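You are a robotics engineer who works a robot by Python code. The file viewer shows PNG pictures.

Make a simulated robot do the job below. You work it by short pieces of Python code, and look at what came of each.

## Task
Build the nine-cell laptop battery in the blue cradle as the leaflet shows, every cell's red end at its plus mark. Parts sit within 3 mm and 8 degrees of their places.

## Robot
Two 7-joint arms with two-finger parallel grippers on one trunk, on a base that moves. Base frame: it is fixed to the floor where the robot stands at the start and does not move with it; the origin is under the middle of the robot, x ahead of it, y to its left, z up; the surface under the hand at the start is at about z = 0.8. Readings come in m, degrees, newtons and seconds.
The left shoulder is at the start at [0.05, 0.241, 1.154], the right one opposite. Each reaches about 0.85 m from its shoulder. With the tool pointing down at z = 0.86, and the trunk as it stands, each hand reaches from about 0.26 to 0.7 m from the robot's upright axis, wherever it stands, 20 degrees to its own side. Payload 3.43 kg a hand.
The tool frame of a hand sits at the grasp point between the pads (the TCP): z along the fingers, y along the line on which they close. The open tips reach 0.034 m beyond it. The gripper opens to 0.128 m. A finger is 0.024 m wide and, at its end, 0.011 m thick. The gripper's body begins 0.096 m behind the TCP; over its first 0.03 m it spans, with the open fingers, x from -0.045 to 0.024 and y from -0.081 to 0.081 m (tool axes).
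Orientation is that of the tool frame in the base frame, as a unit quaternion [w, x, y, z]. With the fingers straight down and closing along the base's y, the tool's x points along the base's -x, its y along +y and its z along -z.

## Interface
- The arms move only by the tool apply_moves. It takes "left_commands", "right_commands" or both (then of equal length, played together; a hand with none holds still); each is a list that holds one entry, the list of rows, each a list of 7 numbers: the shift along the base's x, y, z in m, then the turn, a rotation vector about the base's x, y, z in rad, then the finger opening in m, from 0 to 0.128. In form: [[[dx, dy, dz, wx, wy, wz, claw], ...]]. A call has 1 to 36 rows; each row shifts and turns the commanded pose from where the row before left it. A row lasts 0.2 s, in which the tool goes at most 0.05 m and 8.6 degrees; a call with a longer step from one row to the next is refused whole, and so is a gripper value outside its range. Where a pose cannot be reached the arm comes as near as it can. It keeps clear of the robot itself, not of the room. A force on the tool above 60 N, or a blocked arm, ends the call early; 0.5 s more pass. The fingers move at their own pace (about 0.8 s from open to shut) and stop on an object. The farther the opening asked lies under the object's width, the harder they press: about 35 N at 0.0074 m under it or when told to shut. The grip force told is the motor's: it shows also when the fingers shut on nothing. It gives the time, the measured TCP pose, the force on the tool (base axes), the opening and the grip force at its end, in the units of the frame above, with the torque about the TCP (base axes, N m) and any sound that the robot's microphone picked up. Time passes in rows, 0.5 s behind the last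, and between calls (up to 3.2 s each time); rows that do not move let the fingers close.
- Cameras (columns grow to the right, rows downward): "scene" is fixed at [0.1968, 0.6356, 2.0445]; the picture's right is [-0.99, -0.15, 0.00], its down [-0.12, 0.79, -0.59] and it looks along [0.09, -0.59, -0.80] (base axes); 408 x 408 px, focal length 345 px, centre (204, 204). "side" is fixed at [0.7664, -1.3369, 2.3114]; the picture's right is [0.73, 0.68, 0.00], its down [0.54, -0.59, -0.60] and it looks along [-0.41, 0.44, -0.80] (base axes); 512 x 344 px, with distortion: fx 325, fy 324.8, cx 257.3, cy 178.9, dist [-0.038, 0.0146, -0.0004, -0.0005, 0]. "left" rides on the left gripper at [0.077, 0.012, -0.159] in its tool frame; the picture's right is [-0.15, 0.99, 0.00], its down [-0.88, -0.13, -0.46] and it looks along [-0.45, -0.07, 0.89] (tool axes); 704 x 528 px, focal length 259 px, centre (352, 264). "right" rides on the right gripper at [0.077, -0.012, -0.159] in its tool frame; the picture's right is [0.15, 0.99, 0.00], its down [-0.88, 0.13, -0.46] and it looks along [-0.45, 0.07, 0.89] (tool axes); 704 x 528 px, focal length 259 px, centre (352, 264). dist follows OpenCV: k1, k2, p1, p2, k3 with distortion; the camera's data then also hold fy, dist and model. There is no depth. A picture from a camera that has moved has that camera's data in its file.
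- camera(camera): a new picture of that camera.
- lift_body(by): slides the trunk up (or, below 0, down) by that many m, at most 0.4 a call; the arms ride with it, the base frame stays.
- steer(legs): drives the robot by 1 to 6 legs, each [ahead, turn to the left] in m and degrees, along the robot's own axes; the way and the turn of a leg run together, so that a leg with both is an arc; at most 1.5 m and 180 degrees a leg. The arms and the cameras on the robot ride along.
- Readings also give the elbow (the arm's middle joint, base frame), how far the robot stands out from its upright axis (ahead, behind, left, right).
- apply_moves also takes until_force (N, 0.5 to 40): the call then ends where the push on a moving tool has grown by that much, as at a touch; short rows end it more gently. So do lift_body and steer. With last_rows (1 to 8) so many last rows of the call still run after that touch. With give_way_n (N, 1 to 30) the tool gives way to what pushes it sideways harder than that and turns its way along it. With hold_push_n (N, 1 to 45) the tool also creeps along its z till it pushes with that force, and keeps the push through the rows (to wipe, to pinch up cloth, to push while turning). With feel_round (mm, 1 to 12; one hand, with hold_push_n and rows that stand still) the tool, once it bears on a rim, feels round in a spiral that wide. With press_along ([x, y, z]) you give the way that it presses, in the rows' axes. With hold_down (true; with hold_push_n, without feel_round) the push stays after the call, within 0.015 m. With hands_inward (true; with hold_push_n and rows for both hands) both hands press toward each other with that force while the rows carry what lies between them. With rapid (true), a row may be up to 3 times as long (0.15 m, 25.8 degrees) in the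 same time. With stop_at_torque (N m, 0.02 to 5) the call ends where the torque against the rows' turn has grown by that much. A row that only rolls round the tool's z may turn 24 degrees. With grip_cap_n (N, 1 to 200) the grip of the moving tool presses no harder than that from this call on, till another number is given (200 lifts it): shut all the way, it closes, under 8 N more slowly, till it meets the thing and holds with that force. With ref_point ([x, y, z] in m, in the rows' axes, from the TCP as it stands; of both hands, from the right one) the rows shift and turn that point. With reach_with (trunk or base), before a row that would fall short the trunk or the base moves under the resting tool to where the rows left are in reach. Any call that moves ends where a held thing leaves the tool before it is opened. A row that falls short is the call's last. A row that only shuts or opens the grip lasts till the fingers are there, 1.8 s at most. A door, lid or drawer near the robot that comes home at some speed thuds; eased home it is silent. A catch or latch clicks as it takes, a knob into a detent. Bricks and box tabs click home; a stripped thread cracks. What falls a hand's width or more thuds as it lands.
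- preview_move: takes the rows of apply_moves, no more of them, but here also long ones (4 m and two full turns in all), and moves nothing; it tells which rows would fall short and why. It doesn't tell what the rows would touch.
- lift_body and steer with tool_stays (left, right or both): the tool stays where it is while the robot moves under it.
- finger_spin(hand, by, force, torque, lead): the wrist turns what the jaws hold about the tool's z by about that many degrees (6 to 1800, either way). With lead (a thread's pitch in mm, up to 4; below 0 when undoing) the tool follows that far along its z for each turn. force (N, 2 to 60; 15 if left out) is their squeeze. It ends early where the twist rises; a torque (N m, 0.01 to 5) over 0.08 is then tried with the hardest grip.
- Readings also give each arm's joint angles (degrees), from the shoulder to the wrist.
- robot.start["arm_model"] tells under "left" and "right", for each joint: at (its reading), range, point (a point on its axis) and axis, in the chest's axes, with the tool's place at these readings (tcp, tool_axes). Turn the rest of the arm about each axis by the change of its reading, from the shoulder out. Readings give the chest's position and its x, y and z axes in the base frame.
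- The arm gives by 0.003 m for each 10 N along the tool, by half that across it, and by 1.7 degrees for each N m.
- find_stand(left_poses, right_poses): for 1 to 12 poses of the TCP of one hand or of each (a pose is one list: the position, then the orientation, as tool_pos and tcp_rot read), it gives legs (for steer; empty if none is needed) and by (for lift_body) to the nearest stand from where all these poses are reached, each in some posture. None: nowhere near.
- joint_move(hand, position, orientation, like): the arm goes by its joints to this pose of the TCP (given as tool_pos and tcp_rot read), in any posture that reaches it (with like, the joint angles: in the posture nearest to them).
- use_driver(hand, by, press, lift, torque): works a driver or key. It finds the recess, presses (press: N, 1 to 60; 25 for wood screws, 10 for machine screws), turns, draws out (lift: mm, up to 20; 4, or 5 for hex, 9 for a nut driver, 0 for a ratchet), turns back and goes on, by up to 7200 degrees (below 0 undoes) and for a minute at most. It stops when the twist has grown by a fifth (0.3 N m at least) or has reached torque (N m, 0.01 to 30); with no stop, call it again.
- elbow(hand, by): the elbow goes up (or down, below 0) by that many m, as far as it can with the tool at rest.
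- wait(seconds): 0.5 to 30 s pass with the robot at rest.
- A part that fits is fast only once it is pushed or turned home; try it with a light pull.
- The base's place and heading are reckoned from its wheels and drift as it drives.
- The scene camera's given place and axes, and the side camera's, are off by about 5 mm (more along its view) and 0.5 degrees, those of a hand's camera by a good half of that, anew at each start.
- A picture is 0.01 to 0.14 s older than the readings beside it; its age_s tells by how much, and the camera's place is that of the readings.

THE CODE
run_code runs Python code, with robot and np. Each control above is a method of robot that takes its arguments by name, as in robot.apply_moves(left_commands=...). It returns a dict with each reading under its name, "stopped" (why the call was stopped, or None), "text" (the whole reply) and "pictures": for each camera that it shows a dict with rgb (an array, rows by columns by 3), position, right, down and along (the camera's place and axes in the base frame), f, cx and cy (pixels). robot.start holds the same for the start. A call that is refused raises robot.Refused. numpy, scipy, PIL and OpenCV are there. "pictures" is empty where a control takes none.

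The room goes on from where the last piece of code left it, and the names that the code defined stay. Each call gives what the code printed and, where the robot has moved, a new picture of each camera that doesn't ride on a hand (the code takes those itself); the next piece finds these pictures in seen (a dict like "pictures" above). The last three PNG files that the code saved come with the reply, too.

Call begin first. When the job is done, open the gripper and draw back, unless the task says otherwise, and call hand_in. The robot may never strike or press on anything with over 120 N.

Request:
begin()

```text
The code runs in /workdir/runs/start0.
time: 0.0
left_tool_pos: [0.2856, 0.1065, 1.0402]
left_tcp_rot: [-0.001, 0.0, 1.0, 0.0]
left_wrist_force: [0.1, 0.0, 0.3]
left_moment: [0.02, -0.01, 0.0]
left_gripper_width: 0.1278
left_finger_force: 0.0
left_joint angles: [100.1, 33.7, -72.7, 129.1, -68.6, 101.9, -81.0]
left_elbow: [0.3142, 0.3962, 1.2085]
right_tool_pos: [0.4548, -0.2284, 1.1033]
right_tcp_rot: [0.0, 0.001, 1.0, 0.001]
right_wrist_force: [1.0, 0.6, -0.2]
right_moment: [-0.02, -0.01, 0.02]
right_gripper_width: 0.128
right_finger_force: 0.1
right_joint angles: [116.5, 44.1, -92.5, 93.8, -69.6, 104.5, -128.0]
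right_elbow: [0.2631, -0.443, 1.2592]
trunk travel left (down, up): [-0.325, 0.076]
robot x, y, heading: [0.0005, -0.0016, -0.1]
stands out: [0.503, 0.28, 0.462, 0.506]
chest position: [0.0005, 0.0002, 1.1548]
chest axes: [[1.0, 0.0, 0.0], [0.0, 1.0, 0.0], [0.0, 0.0, 1.0]]
at 0 s; pictures: scene, side
```

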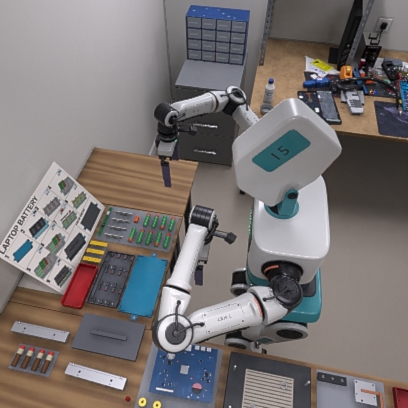

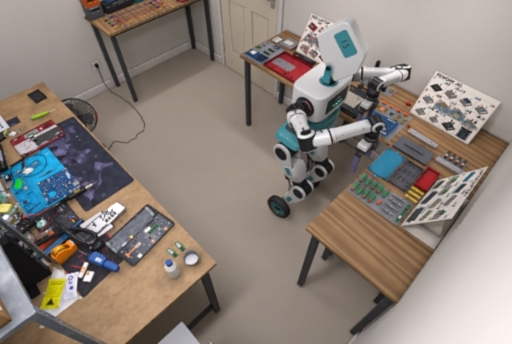

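```python
from PIL import Image
import cv2
print(robot.start.keys())
print(robot.start['arm_model'])
def save(p,name,scale=1,crop=None):
    im=Image.fromarray(p['rgb'] if isinstance(p,dict) else p)
    if crop: im=im.crop(crop)
    if scale!=1: im=im.resize((int(im.width*scale),int(im.height*scale)),Image.LANCZOS)
    im.save(name)
L=robot.camera(camera='left'); R=robot.camera(camera='right')
print(L['text'])
print({k:v for k,v in L['pictures']['left'].items() if k!='rgb'})
save(L['pictures']['left'],'l.png',1.5); save(R['pictures']['right'],'r.png',1.5)
save(robot.start['pictures']['scene'],'s.png',5,(0,140,220,408))
```

```text
dict_keys(['stopped', 'text', 'time', 'left_tool_pos', 'left_tcp_rot', 'left_wrist_force', 'left_moment', 'left_gripper_width', 'left_finger_force', 'left_joint angles', 'left_elbow', 'right_tool_pos', 'right_tcp_rot', 'right_wrist_force', 'right_moment', 'right_gripper_width', 'right_finger_force', 'right_joint angles', 'right_elbow', 'trunk travel left (down, up)', 'robot x, y, heading', 'stands out', 'chest position', 'chest axes', 'pictures', 'arm_model'])
{'left': {'at': [100.12, 33.69, -72.68, 129.12, -68.57, 101.93, -81.0], 'range': [[-66.0, 170.0], [-23.0, 147.0], [-147.0, 147.0], [2.0, 144.0], [-164.0, 164.0], [-115.0, 115.0], [-172.0, 172.0]], 'point': [[0.05, 0.1768, 0.0], [0.05, 0.2412, 0.0], [0.1262, 0.2927, 0.0136], [0.3133, 0.3972, 0.053], [0.3173, 0.303, 0.0801], [0.2861, 0.1059, 0.1224], [0.286, 0.1059, 0.0674]], 'axis': [[0.0, -1.0, 0.0], [-0.1757, 0.0, 0.9844], [-0.8191, -0.5547, -0.1462], [0.3303, -0.2477, -0.9108], [0.1529, 0.9663, -0.2073], [0.9877, -0.1564, -0.0005], [0.0006, 0.0004, 1.0]], 'slides': [False, False, False, False, False, False, False], 'tcp': [0.2859, 0.1058, -0.1136], 'tool_axes': [[-1.0, 0.0, 0.0006], [0.0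, 1.0, -0.0004], [-0.0006, -0.0004, -1.0]]}, 'right': {'at': [116.55, 44.12, -92.47, 93.8, -69.56, 104.47, -128.03], 'range': [[-66.0, 170.0], [-23.0, 147.0], [-147.0, 147.0], [2.0, 144.0], [-164.0, 164.0], [-115.0, 115.0], [-172.0, 172.0]], 'point': [[0.05, -0.1767, 0.0], [0.05, -0.2411, 0.0], [0.1097, -0.3059, 0.0298], [0.2619, -0.4426, 0.1049], [0.3329, -0.3824, 0.1357], [0.4548, -0.227, 0.1868], [0.4548, -0.2269, 0.1318]], 'axis': [[0.0, -1.0, 0.0], [0.4469, 0.0, -0.8946], [0.6422, -0.6961, 0.3209], [-0.4197, 0.0309, 0.9071], [0.5973, 0.7619, 0.2504], [-0.7869, 0.617, -0.0001], [0.0005, 0.0004, -1.0]], 'slides': [False, False, False, False, False, False, False], 'tcp': [0.4549, -0.2269, -0.0492], 'tool_axes': [[-1.0, 0.0012, -0.0005], [0.0012, 1.0, 0.0004], [0.0005, 0.0004, -1.0]]}}
taken
{'position': array([0.2098, 0.1159, 1.1984]), 'right': array([ 1.473e-01,  9.891e-01, -1.000e-04]), 'down': array([ 0.8805, -0.1311,  0.4556]), 'along': array([ 0.4506, -0.0672, -0.8902]), 'f': 258.8, 'cx': 352.0, 'cy': 264.0, 'age_s': 0.031}
at 0 s; pictures: l.png, r.png, s.png
```

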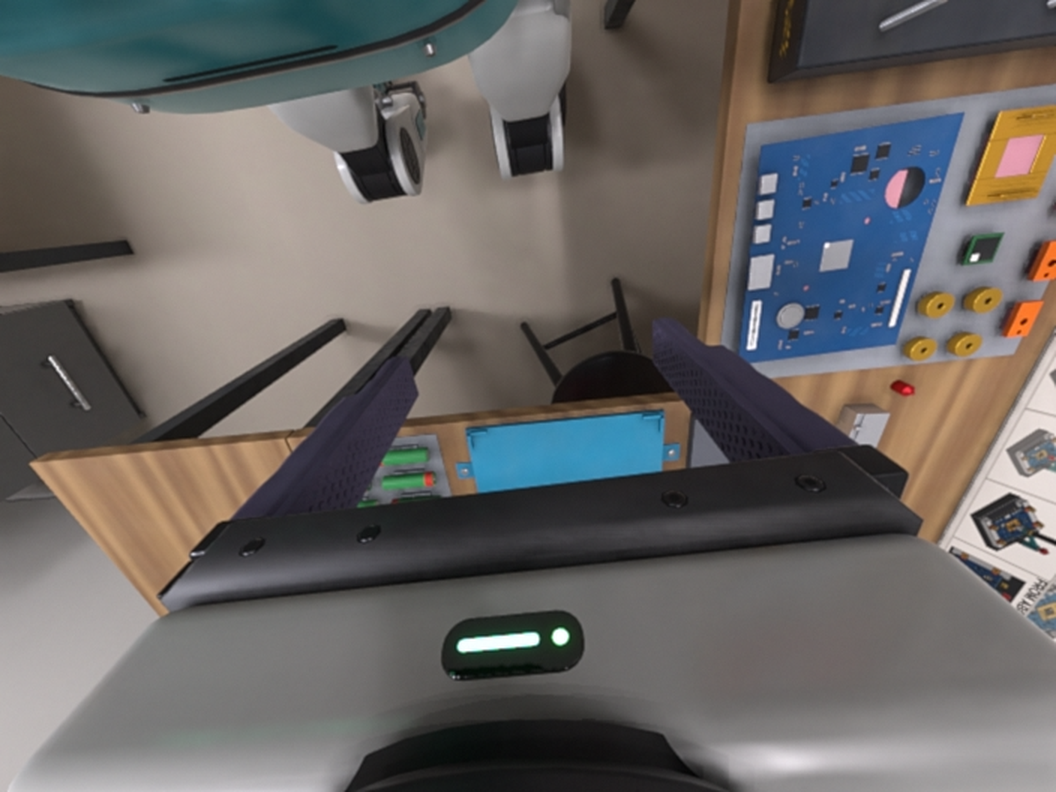

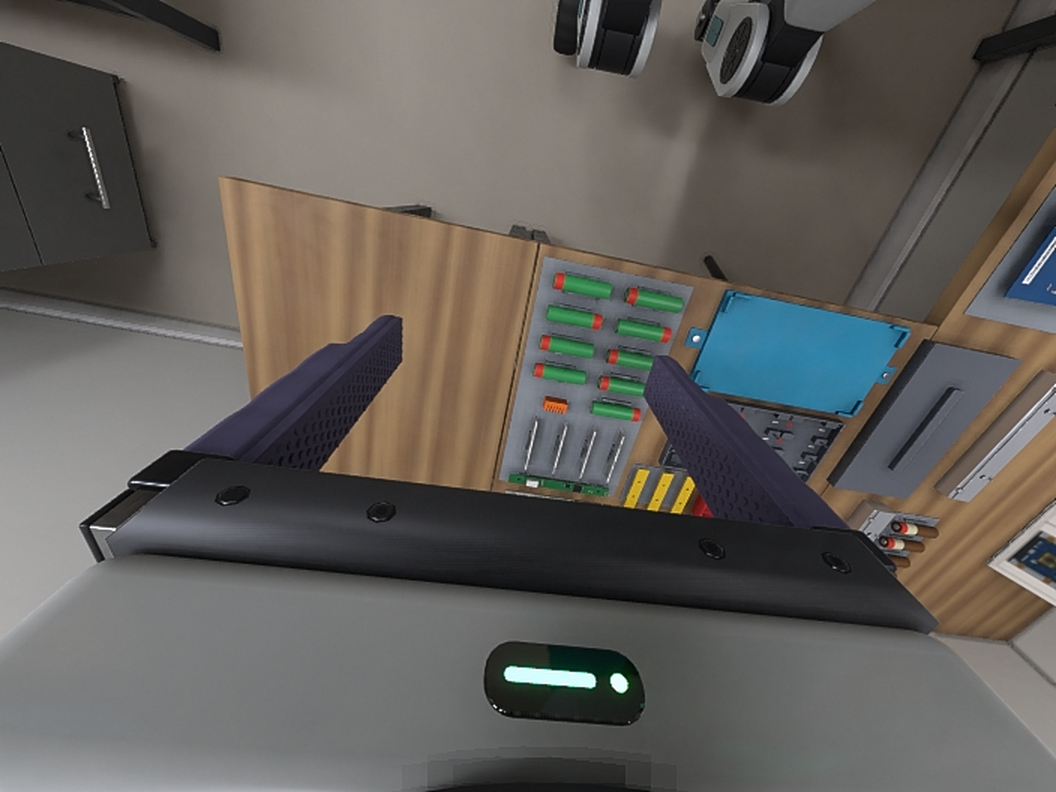

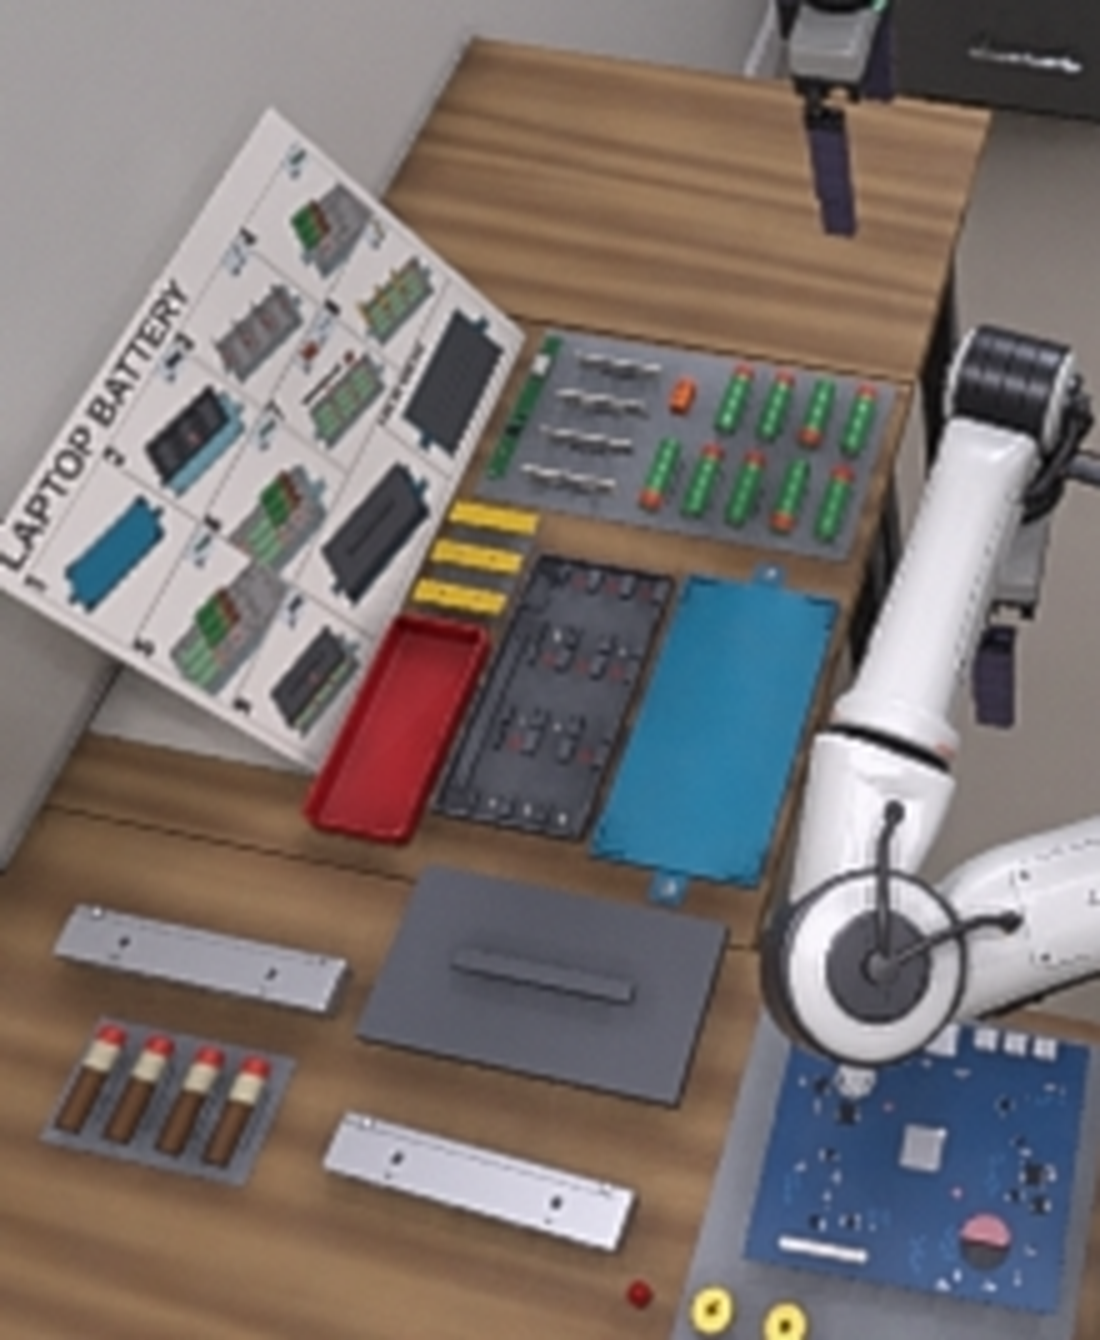

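```python
from scipy.spatial.transform import Rotation as Rot
def q2R(q): return Rot.from_quat([q[1],q[2],q[3],q[0]]).as_matrix()
def R2q(R):
    q=Rot.from_matrix(R).as_quat(); return [q[3],q[0],q[1],q[2]]
def ray(p,u,v):
    d=np.array(p['along'])+np.array(p['right'])*(u-p['cx'])/p['f']+np.array(p['down'])*(v-p['cy'])/p['f']
    return d/np.linalg.norm(d)
def onz(p,u,v,z):
    d=ray(p,u,v); o=np.array(p['position']); return o+d*(z-o[2])/d[2]
def proj(p,X):
    d=np.array(X)-np.array(p['position'])
    zz=d@np.array(p['along'])
    return np.stack([p['cx']+p['f']*(d@np.array(p['right']))/zz,p['cy']+p['f']*(d@np.array(p['down']))/zz],-1)
def tri(obs):
    A=np.zeros((3,3));b=np.zeros(3)
    for p,u,v in obs:
        d=ray(p,u,v);M=np.eye(3)-np.outer(d,d);A+=M;b+=M@np.array(p['position'])
    X=np.linalg.solve(A,b)
    return X,[np.round(proj(p,X)-[u,v],1) for p,u,v in obs]
np.set_printoptions(precision=4,suppress=True,linewidth=150)
S=robot.start['pictures']['scene']
for n,(u,v) in dict(cr1=(690,578),cr2=(838,600),cr3=(755,885),cr4=(592,855),case1=(540,555),case2=(440,805),red1=(400,620),red2=(310,830),leaf1=(525,330),leaf2=(320,775),tray1=(550,330),tray2=(910,385),tray3=(845,560),lid1=(430,868),lid2=(725,928),lid3=(678,1103)).items():
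    print(n,onz(S,u/5,v/5+140,0.8))
Rr=R['pictures']['right']; Ll=L['pictures']['left']
print(tri([(S,838/5,600/5+140),(Rr,726/1.5,291/1.5),(Ll,468/1.5,428/1.5)]))
print(tri([(S,755/5,885/5+140),(Rr,909/1.5,327/1.5),(Ll,663/1.5,411/1.5)]))
print(tri([(S,990/5,115/5+140),(Rr,220/1.5,178/1.5),(Ll,31/1.5,463/1.5)]))
```

```text
cr1 [0.5602 0.0217 0.8   ]
cr2 [0.4377 0.023  0.8   ]
cr3 [0.4484 0.256  0.8   ]
cr4 [0.5713 0.2526 0.8   ]
case1 [0.6867 0.0197 0.8   ]
case2 [0.6942 0.2332 0.8   ]
red1 [0.7785 0.0928 0.8   ]
red2 [0.7823 0.2658 0.8   ]
leaf1 [ 0.7714 -0.1974  0.8   ]
leaf2 [0.7914 0.2246 0.8   ]
tray1 [ 0.7493 -0.2008  0.8   ]
tray2 [ 0.4199 -0.1908  0.8   ]
tray3 [ 0.4398 -0.0133  0.8   ]
lid1 [0.6849 0.2795 0.8   ]
lid2 [0.4621 0.2891 0.8   ]
lid3 [0.4642 0.4068 0.8   ]
(array([0.4428, 0.0122, 0.7924]), [array([-0.5, -1.7]), array([0. , 0.2]), array([ 2.7, -2.9])])
(array([0.4525, 0.2486, 0.7957]), [array([-0.5, -1.8]), array([-2.4,  0.3]), array([ 4.2, -2.8])])
(array([ 0.4076, -0.5439,  0.7983]), [array([-0.2, -3.5]), array([10.7,  2.3]), array([ 1.8, -3.3])])
at 0 s; pictures: none, as the robot has not moved
```

```python
ST={'r':robot.start}
GR={'left':0.128,'right':0.128}
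def upd(r):
    if 'left_tool_pos' in r: ST['r']=r
    return r
def pose(h):
    r=ST['r']; return np.array(r[h+'_tool_pos']),q2R(r[h+'_tcp_rot'])
def force(h): return np.array(ST['r'][h+'_wrist_force'])
def brief(h,r=None):
    r=r or ST['r']
    Rm=q2R(r[h+'_tcp_rot'])
    print(h,'t',r['time'],'pos',r[h+'_tool_pos'],'rot',np.round(Rot.from_matrix(Rm@R0.T).as_rotvec(degrees=True),1),'F',r[h+'_wrist_force'],'M',r[h+'_moment'],'w',r[h+'_gripper_width'],'gf',r[h+'_finger_force'],'stop',r['stopped'])
    known=('time','left_','right_','trunk travel','robot x','stands out','chest ')
    for l in r['text'].split('\n'):
        if l.strip() and not l.startswith(known): print('   >>',l)
R0=np.diag([-1.,1,-1])
def ori(yaw=0,pitch=0,roll=0):
    # pitch>0: fingers swing to +x (before yaw); roll about x
    return Rot.from_euler('z',yaw,degrees=True).as_matrix()@Rot.from_euler('y',-pitch,degrees=True).as_matrix()@Rot.from_euler('x',roll,degrees=True).as_matrix()@R0
def mkrows(p0,Ra,p1,Rb,g,step=0.03,ang=7):
    d=np.array(p1)-p0; w=Rot.from_matrix(Rb@Ra.T).as_rotvec()
    n=int(max(1,np.ceil(np.linalg.norm(d)/step),np.ceil(np.degrees(np.linalg.norm(w))/ang)))
    return [list(map(float,np.r_[d/n,w/n,g]))]*n
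def send(h,rows,**kw):
    r=None
    for i in range(0,len(rows),36):
        r=upd(robot.apply_moves(**{h+'_commands':[rows[i:i+36]]},**kw))
        if r['stopped']: break
    return r
def go(h,p=None,Rm=None,g=None,step=0.03,ang=7,quiet=False,**kw):
    p0,Ra=pose(h)
    if p is None:p=p0
    if Rm is None:Rm=Ra
    if g is not None: GR[h]=g
    r=send(h,mkrows(p0,Ra,p,Rm,GR[h],step,ang),**kw)
    if not quiet or r['stopped']: brief(h)
    return r
def prev(h,p,Rm):
    p0,Ra=pose(h)
    rows=mkrows(p0,Ra,p,Rm,GR[h],0.05,8.5)
    print(robot.preview_move(**{h+'_commands':[rows]})['text'])
def cam(h):
    p=robot.camera(camera=h)['pictures'][h]
    p['tcp'],p['R']=pose(h) if h in GR else (None,None)
    return p
def saver(p,name,scale=1.5,crop=None):
    im=Image.fromarray(p['rgb'])
    if crop: im=im.crop(crop)
    im=im.resize((int(im.width*scale),int(im.height*scale)),Image.LANCZOS).rotate(180); im.save(name)
prev('right',[0.68,-0.08,1.08],ori(0,40))
```

```text
every row is in reach
at 0 s; pictures: scene, side
```

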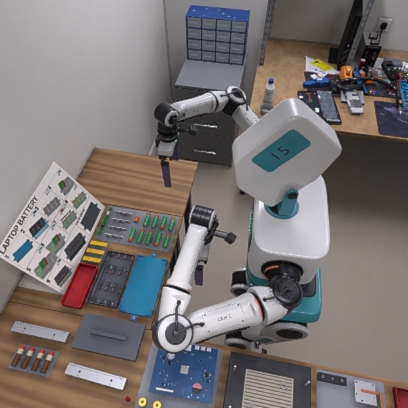

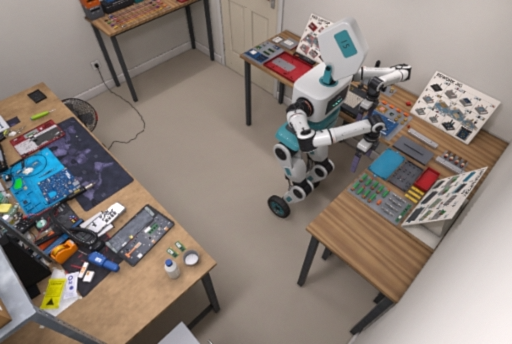

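```python
go('right',[0.68,-0.08,1.10],ori(0,30))
P1=cam('right'); saver(P1,'a.png',2)
```

```text
right t 2.4 pos [0.6803, -0.0776, 1.1007] rot [ -0.2 -30.1   0.2] F [-0.4, 0.2, 0.2] M [-0.03, 0.02, 0.01] w 0.128 gf 0.1 stop None
   >> right joints allow a turn about the tool's z of: [310.0, -30.0]
at 2 s; pictures: scene, side, a.png
```

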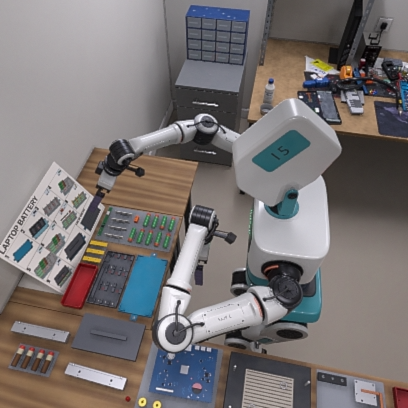

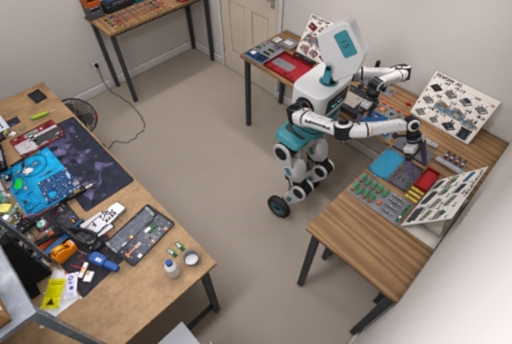

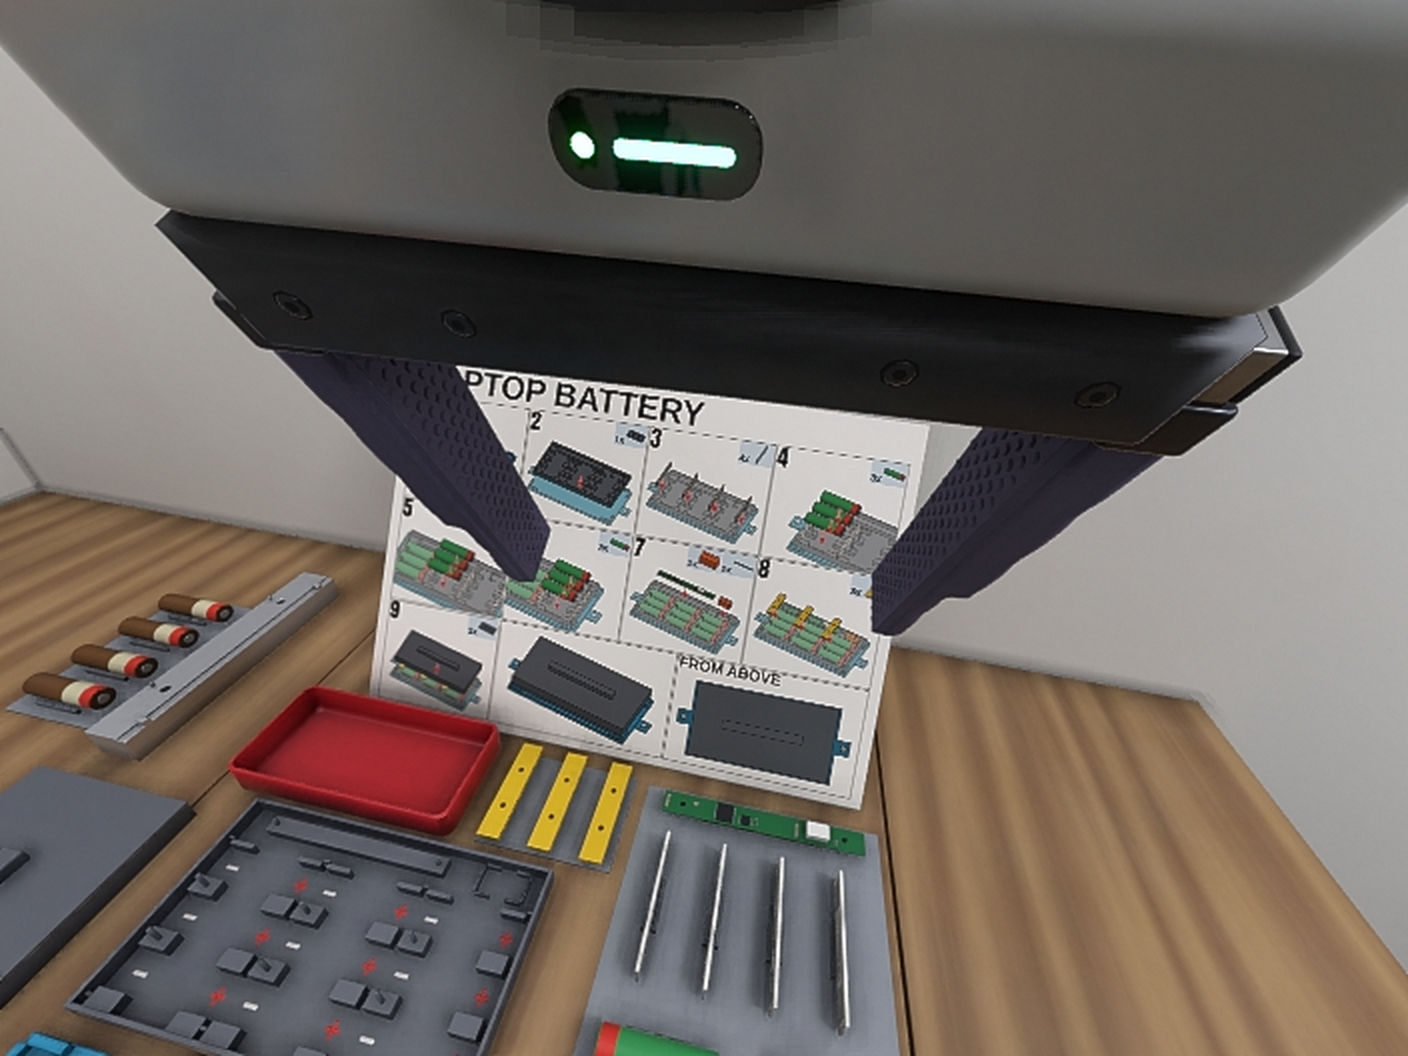

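```python
def rp(x,y,s=2): return (704-x/s,528-y/s)
print(tri([(S,270/5,108/5+140),(P1,*rp(928,422))]))
print(tri([(S,525/5,330/5+140),(P1,*rp(862,808))]))
print(onz(P1,*rp(862,808),0.8),onz(P1,*rp(372,694),0.8))
saver(P1,'a.png',4,(230,110,530,350))
```

```text
(array([ 0.9181, -0.2096,  1.0641]), [array([ 0.4, -2.4]), array([ 6.5, -3.1])])
(array([ 0.7947, -0.2276,  0.7595]), [array([-0.7, -0.6]), array([ 0.9, -2.6])])
[ 0.7752 -0.2169  0.8   ] [0.8028 0.2146 0.8   ]
at 2 s; pictures: a.png
```

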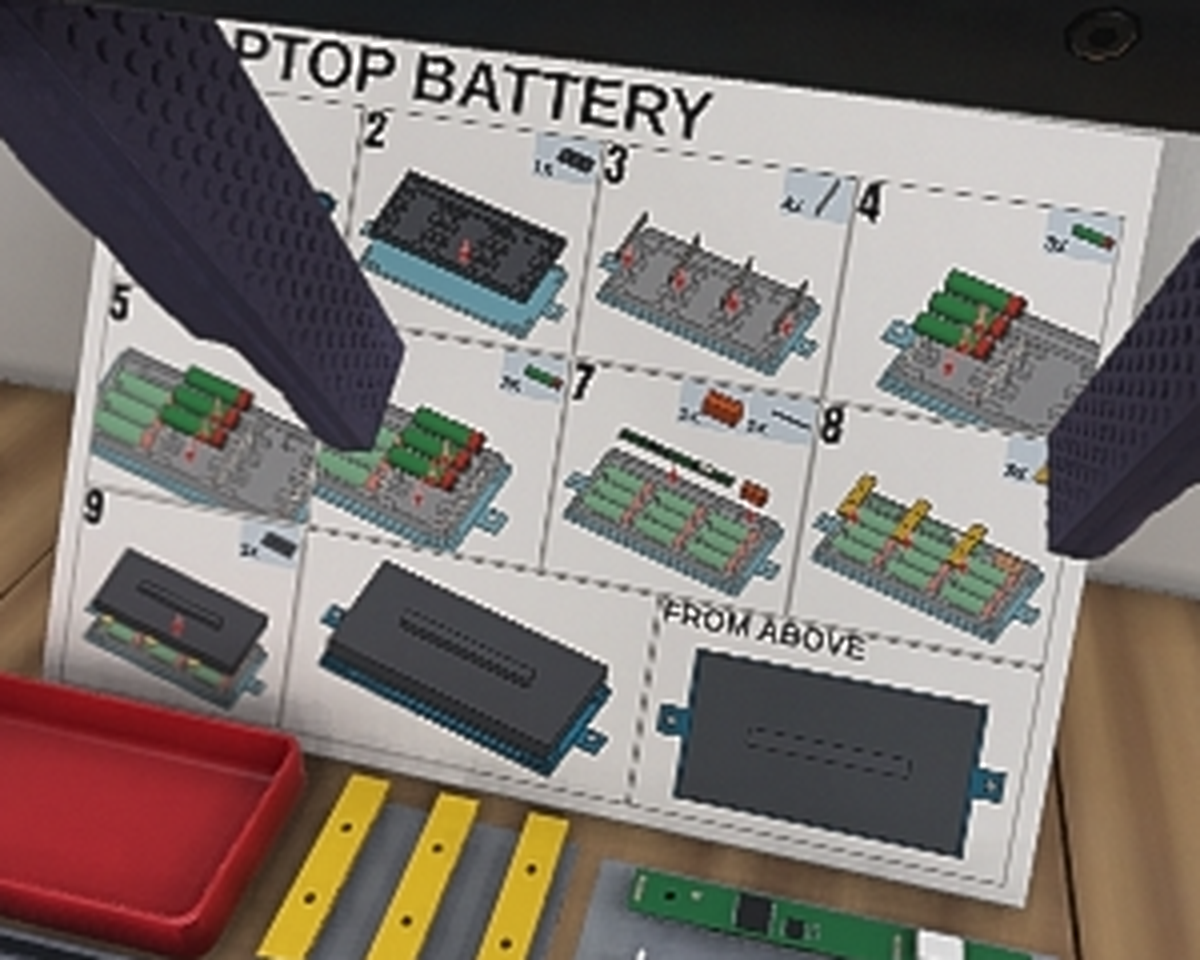

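```python
prev('right',[0.79,-0.11,1.03],ori(0,52))
go('right',[0.79,-0.11,1.03],ori(0,52))
P2=cam('right'); saver(P2,'a.png',4,(170,40,520,340))
```

```text
every row is in reach
right t 3.9 pos [0.7893, -0.1109, 1.0302] rot [  0.1 -51.7  -0.1] F [0.5, 0.3, 0.3] M [0.03, -0.03, 0.01] w 0.128 gf 0.0 stop None
   >> right joints allow a turn about the tool's z of: [320.0, -50.0]
at 4 s; pictures: scene, side, a.png
```

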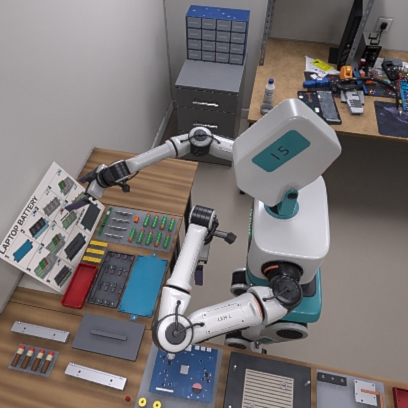

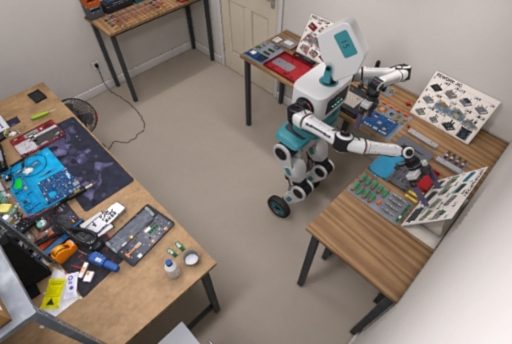

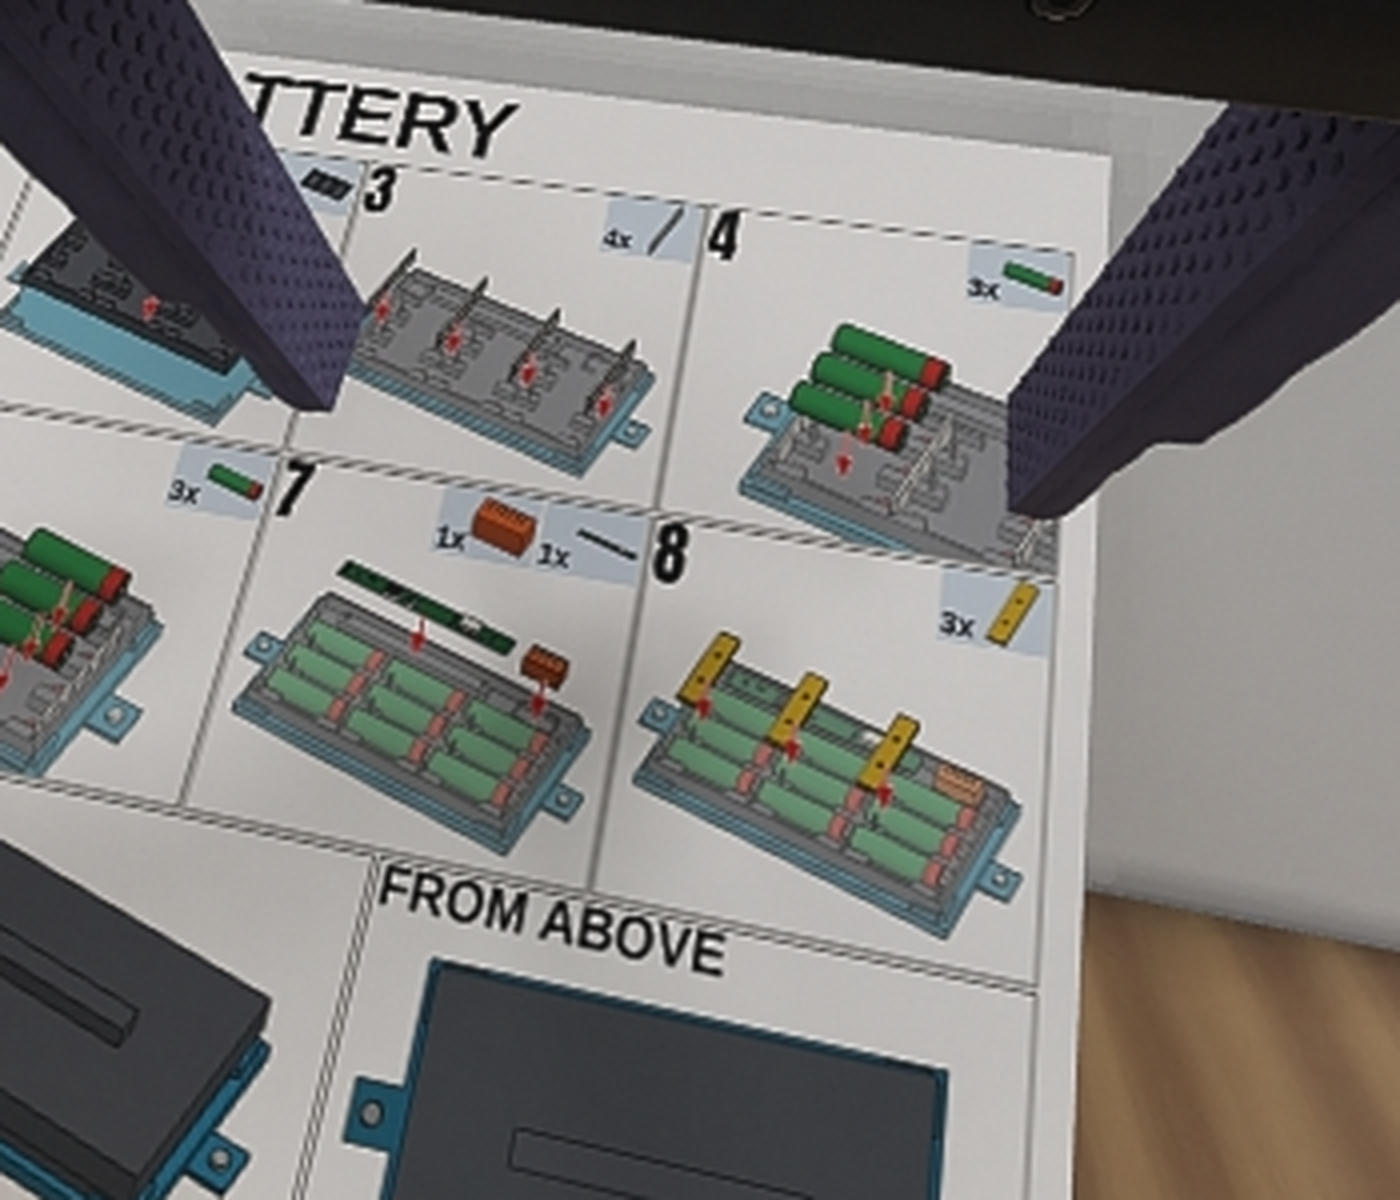

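```python
go('right',[0.81,-0.05,1.02],ori(0,52))
P3=cam('right'); saver(P3,'a.png',5,(220,80,480,320))
prev('right',[0.81,0.10,1.02],ori(10,52))
go('right',[0.81,0.10,1.02],ori(10,52))
P4=cam('right'); saver(P4,'b.png',4,(170,40,520,340))
```

```text
right t 4.9 pos [0.8083, -0.0498, 1.0207] rot [  0.2 -52.   -0.1] F [0.0, -0.1, 0.1] M [-0.01, 0.01, 0.02] w 0.128 gf 0.1 stop None
   >> right joints allow a turn about the tool's z of: [310.0, -40.0]
right hand would fall short: row 1, 2, 3 (row 1: the arm is stretched; short by 0.024 m and 2.0 degrees; no clear posture reaches the last pose from here; it does with the base 0.2 m ahead and 0.0 to the left; with reach_with the robot looks for a place from which the rows are in reach)
right t 5.6 pos [0.8094, -0.0226, 1.0195] rot [  0.9 -51.8   1.8] F [-0.5, -0.5, 0.0] M [0.02, -0.01, 0.02] w 0.128 gf 0.0 stop None
   >> right hand out of reach, approached as far as the arm can: row 1 (row 1: the arm would meet the robot's body; short by 0.003 m and 0.0 degrees)
   >> right joints allow a turn about the tool's z of: [0.0, -30.0]
at 6 s; pictures: scene, side, a.png, b.png
```

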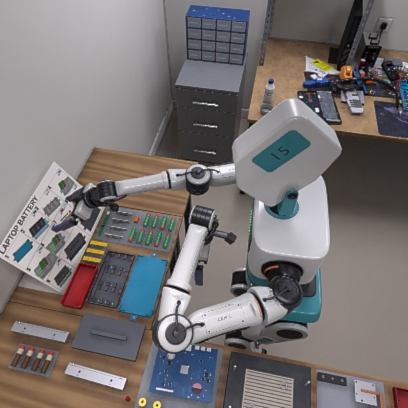

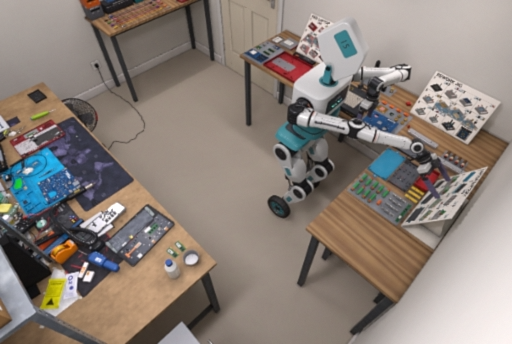

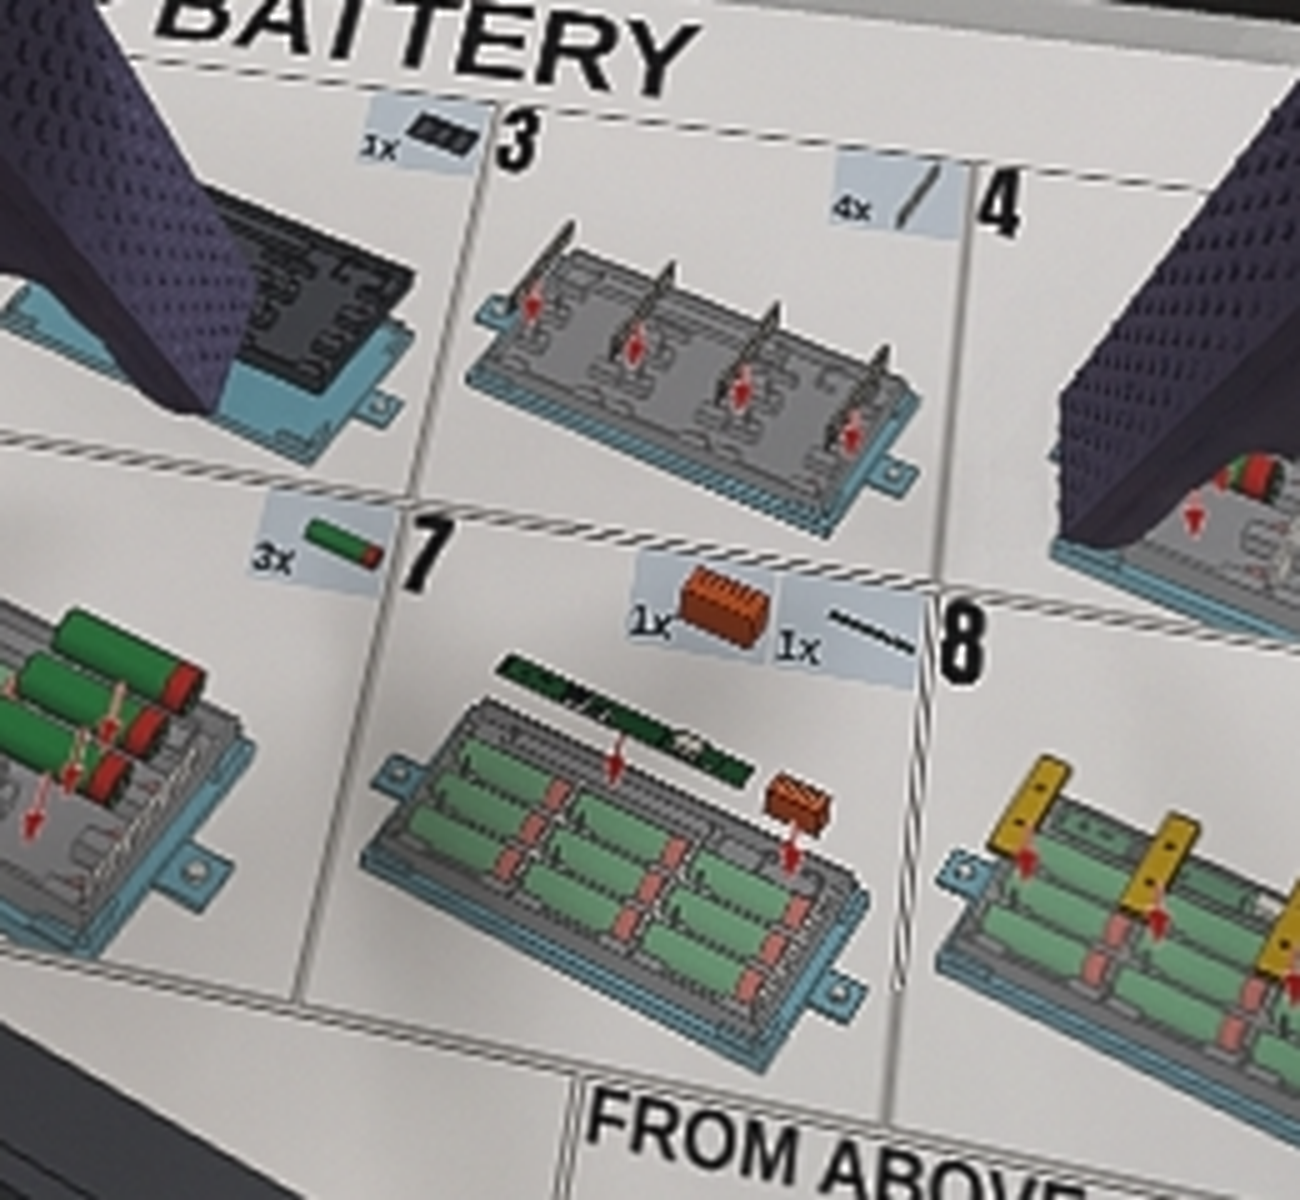

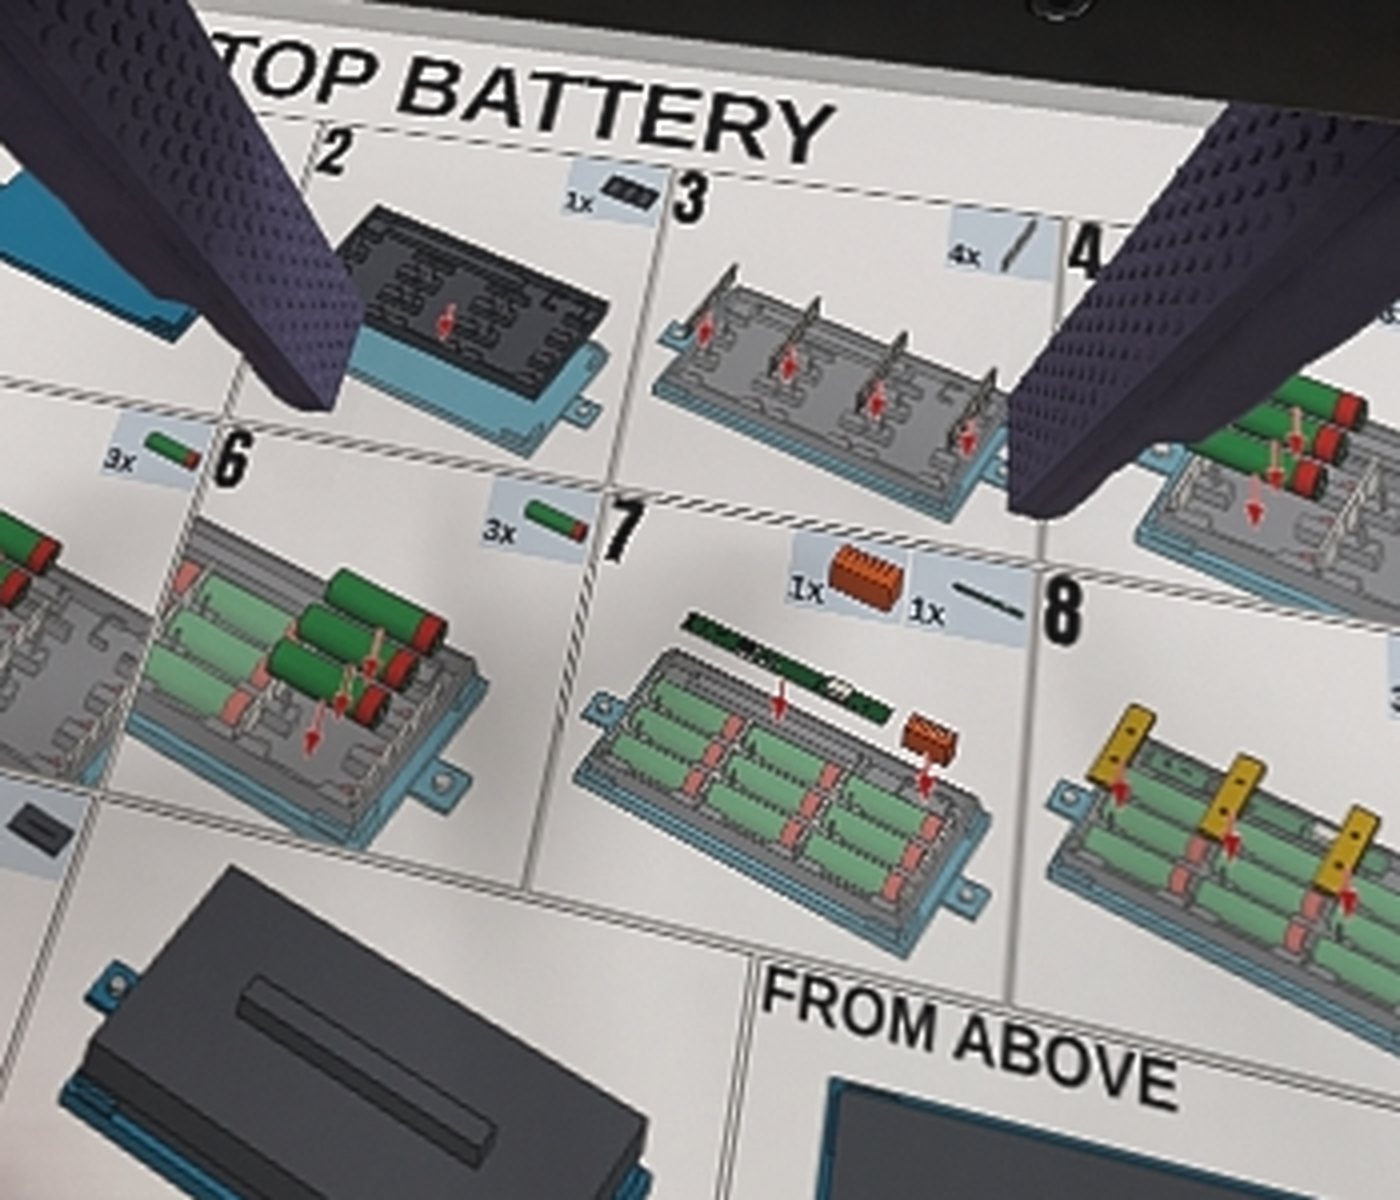

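```python
go('right',[0.68,-0.10,1.03],ori(0,10))
go('right',[0.66,-0.10,0.93],ori(0,0))
V1=cam('right'); saver(V1,'a.png',3,(130,0,600,340))
go('right',[0.54,-0.10,0.93],ori(0,0))
V2=cam('right'); saver(V2,'b.png',3,(130,0,600,340))
```

```text
right t 8.5 pos [0.6787, -0.1019, 1.0304] rot [  0.  -10.6   0. ] F [0.6, -0.5, -0.2] M [-0.01, -0.01, 0.01] w 0.128 gf 0.0 stop None
   >> right joints allow a turn about the tool's z of: [0.0, 0.0]
right t 8.7 pos [0.6788, -0.1018, 1.0303] rot [  0.  -10.6   0. ] F [0.0, 0.5, 0.1] M [0.01, 0.0, -0.03] w 0.128 gf 0.0 stop None
   >> right hand out of reach, approached as far as the arm can: row 1 (row 1: the arm is stretched; short by 0.024 m and 3.0 degrees)
   >> right joints allow a turn about the tool's z of: [330.0, -10.0]
right t 10.6 pos [0.5393, -0.0985, 0.9303] rot [-0.5 -0.1 -0.3] F [0.2, 0.5, 0.1] M [-0.01, 0.03, 0.02] w 0.128 gf 0.1 stop None
   >> right joints allow a turn about the tool's z of: [310.0, -40.0]
at 11 s; pictures: scene, side, a.png, b.png
```

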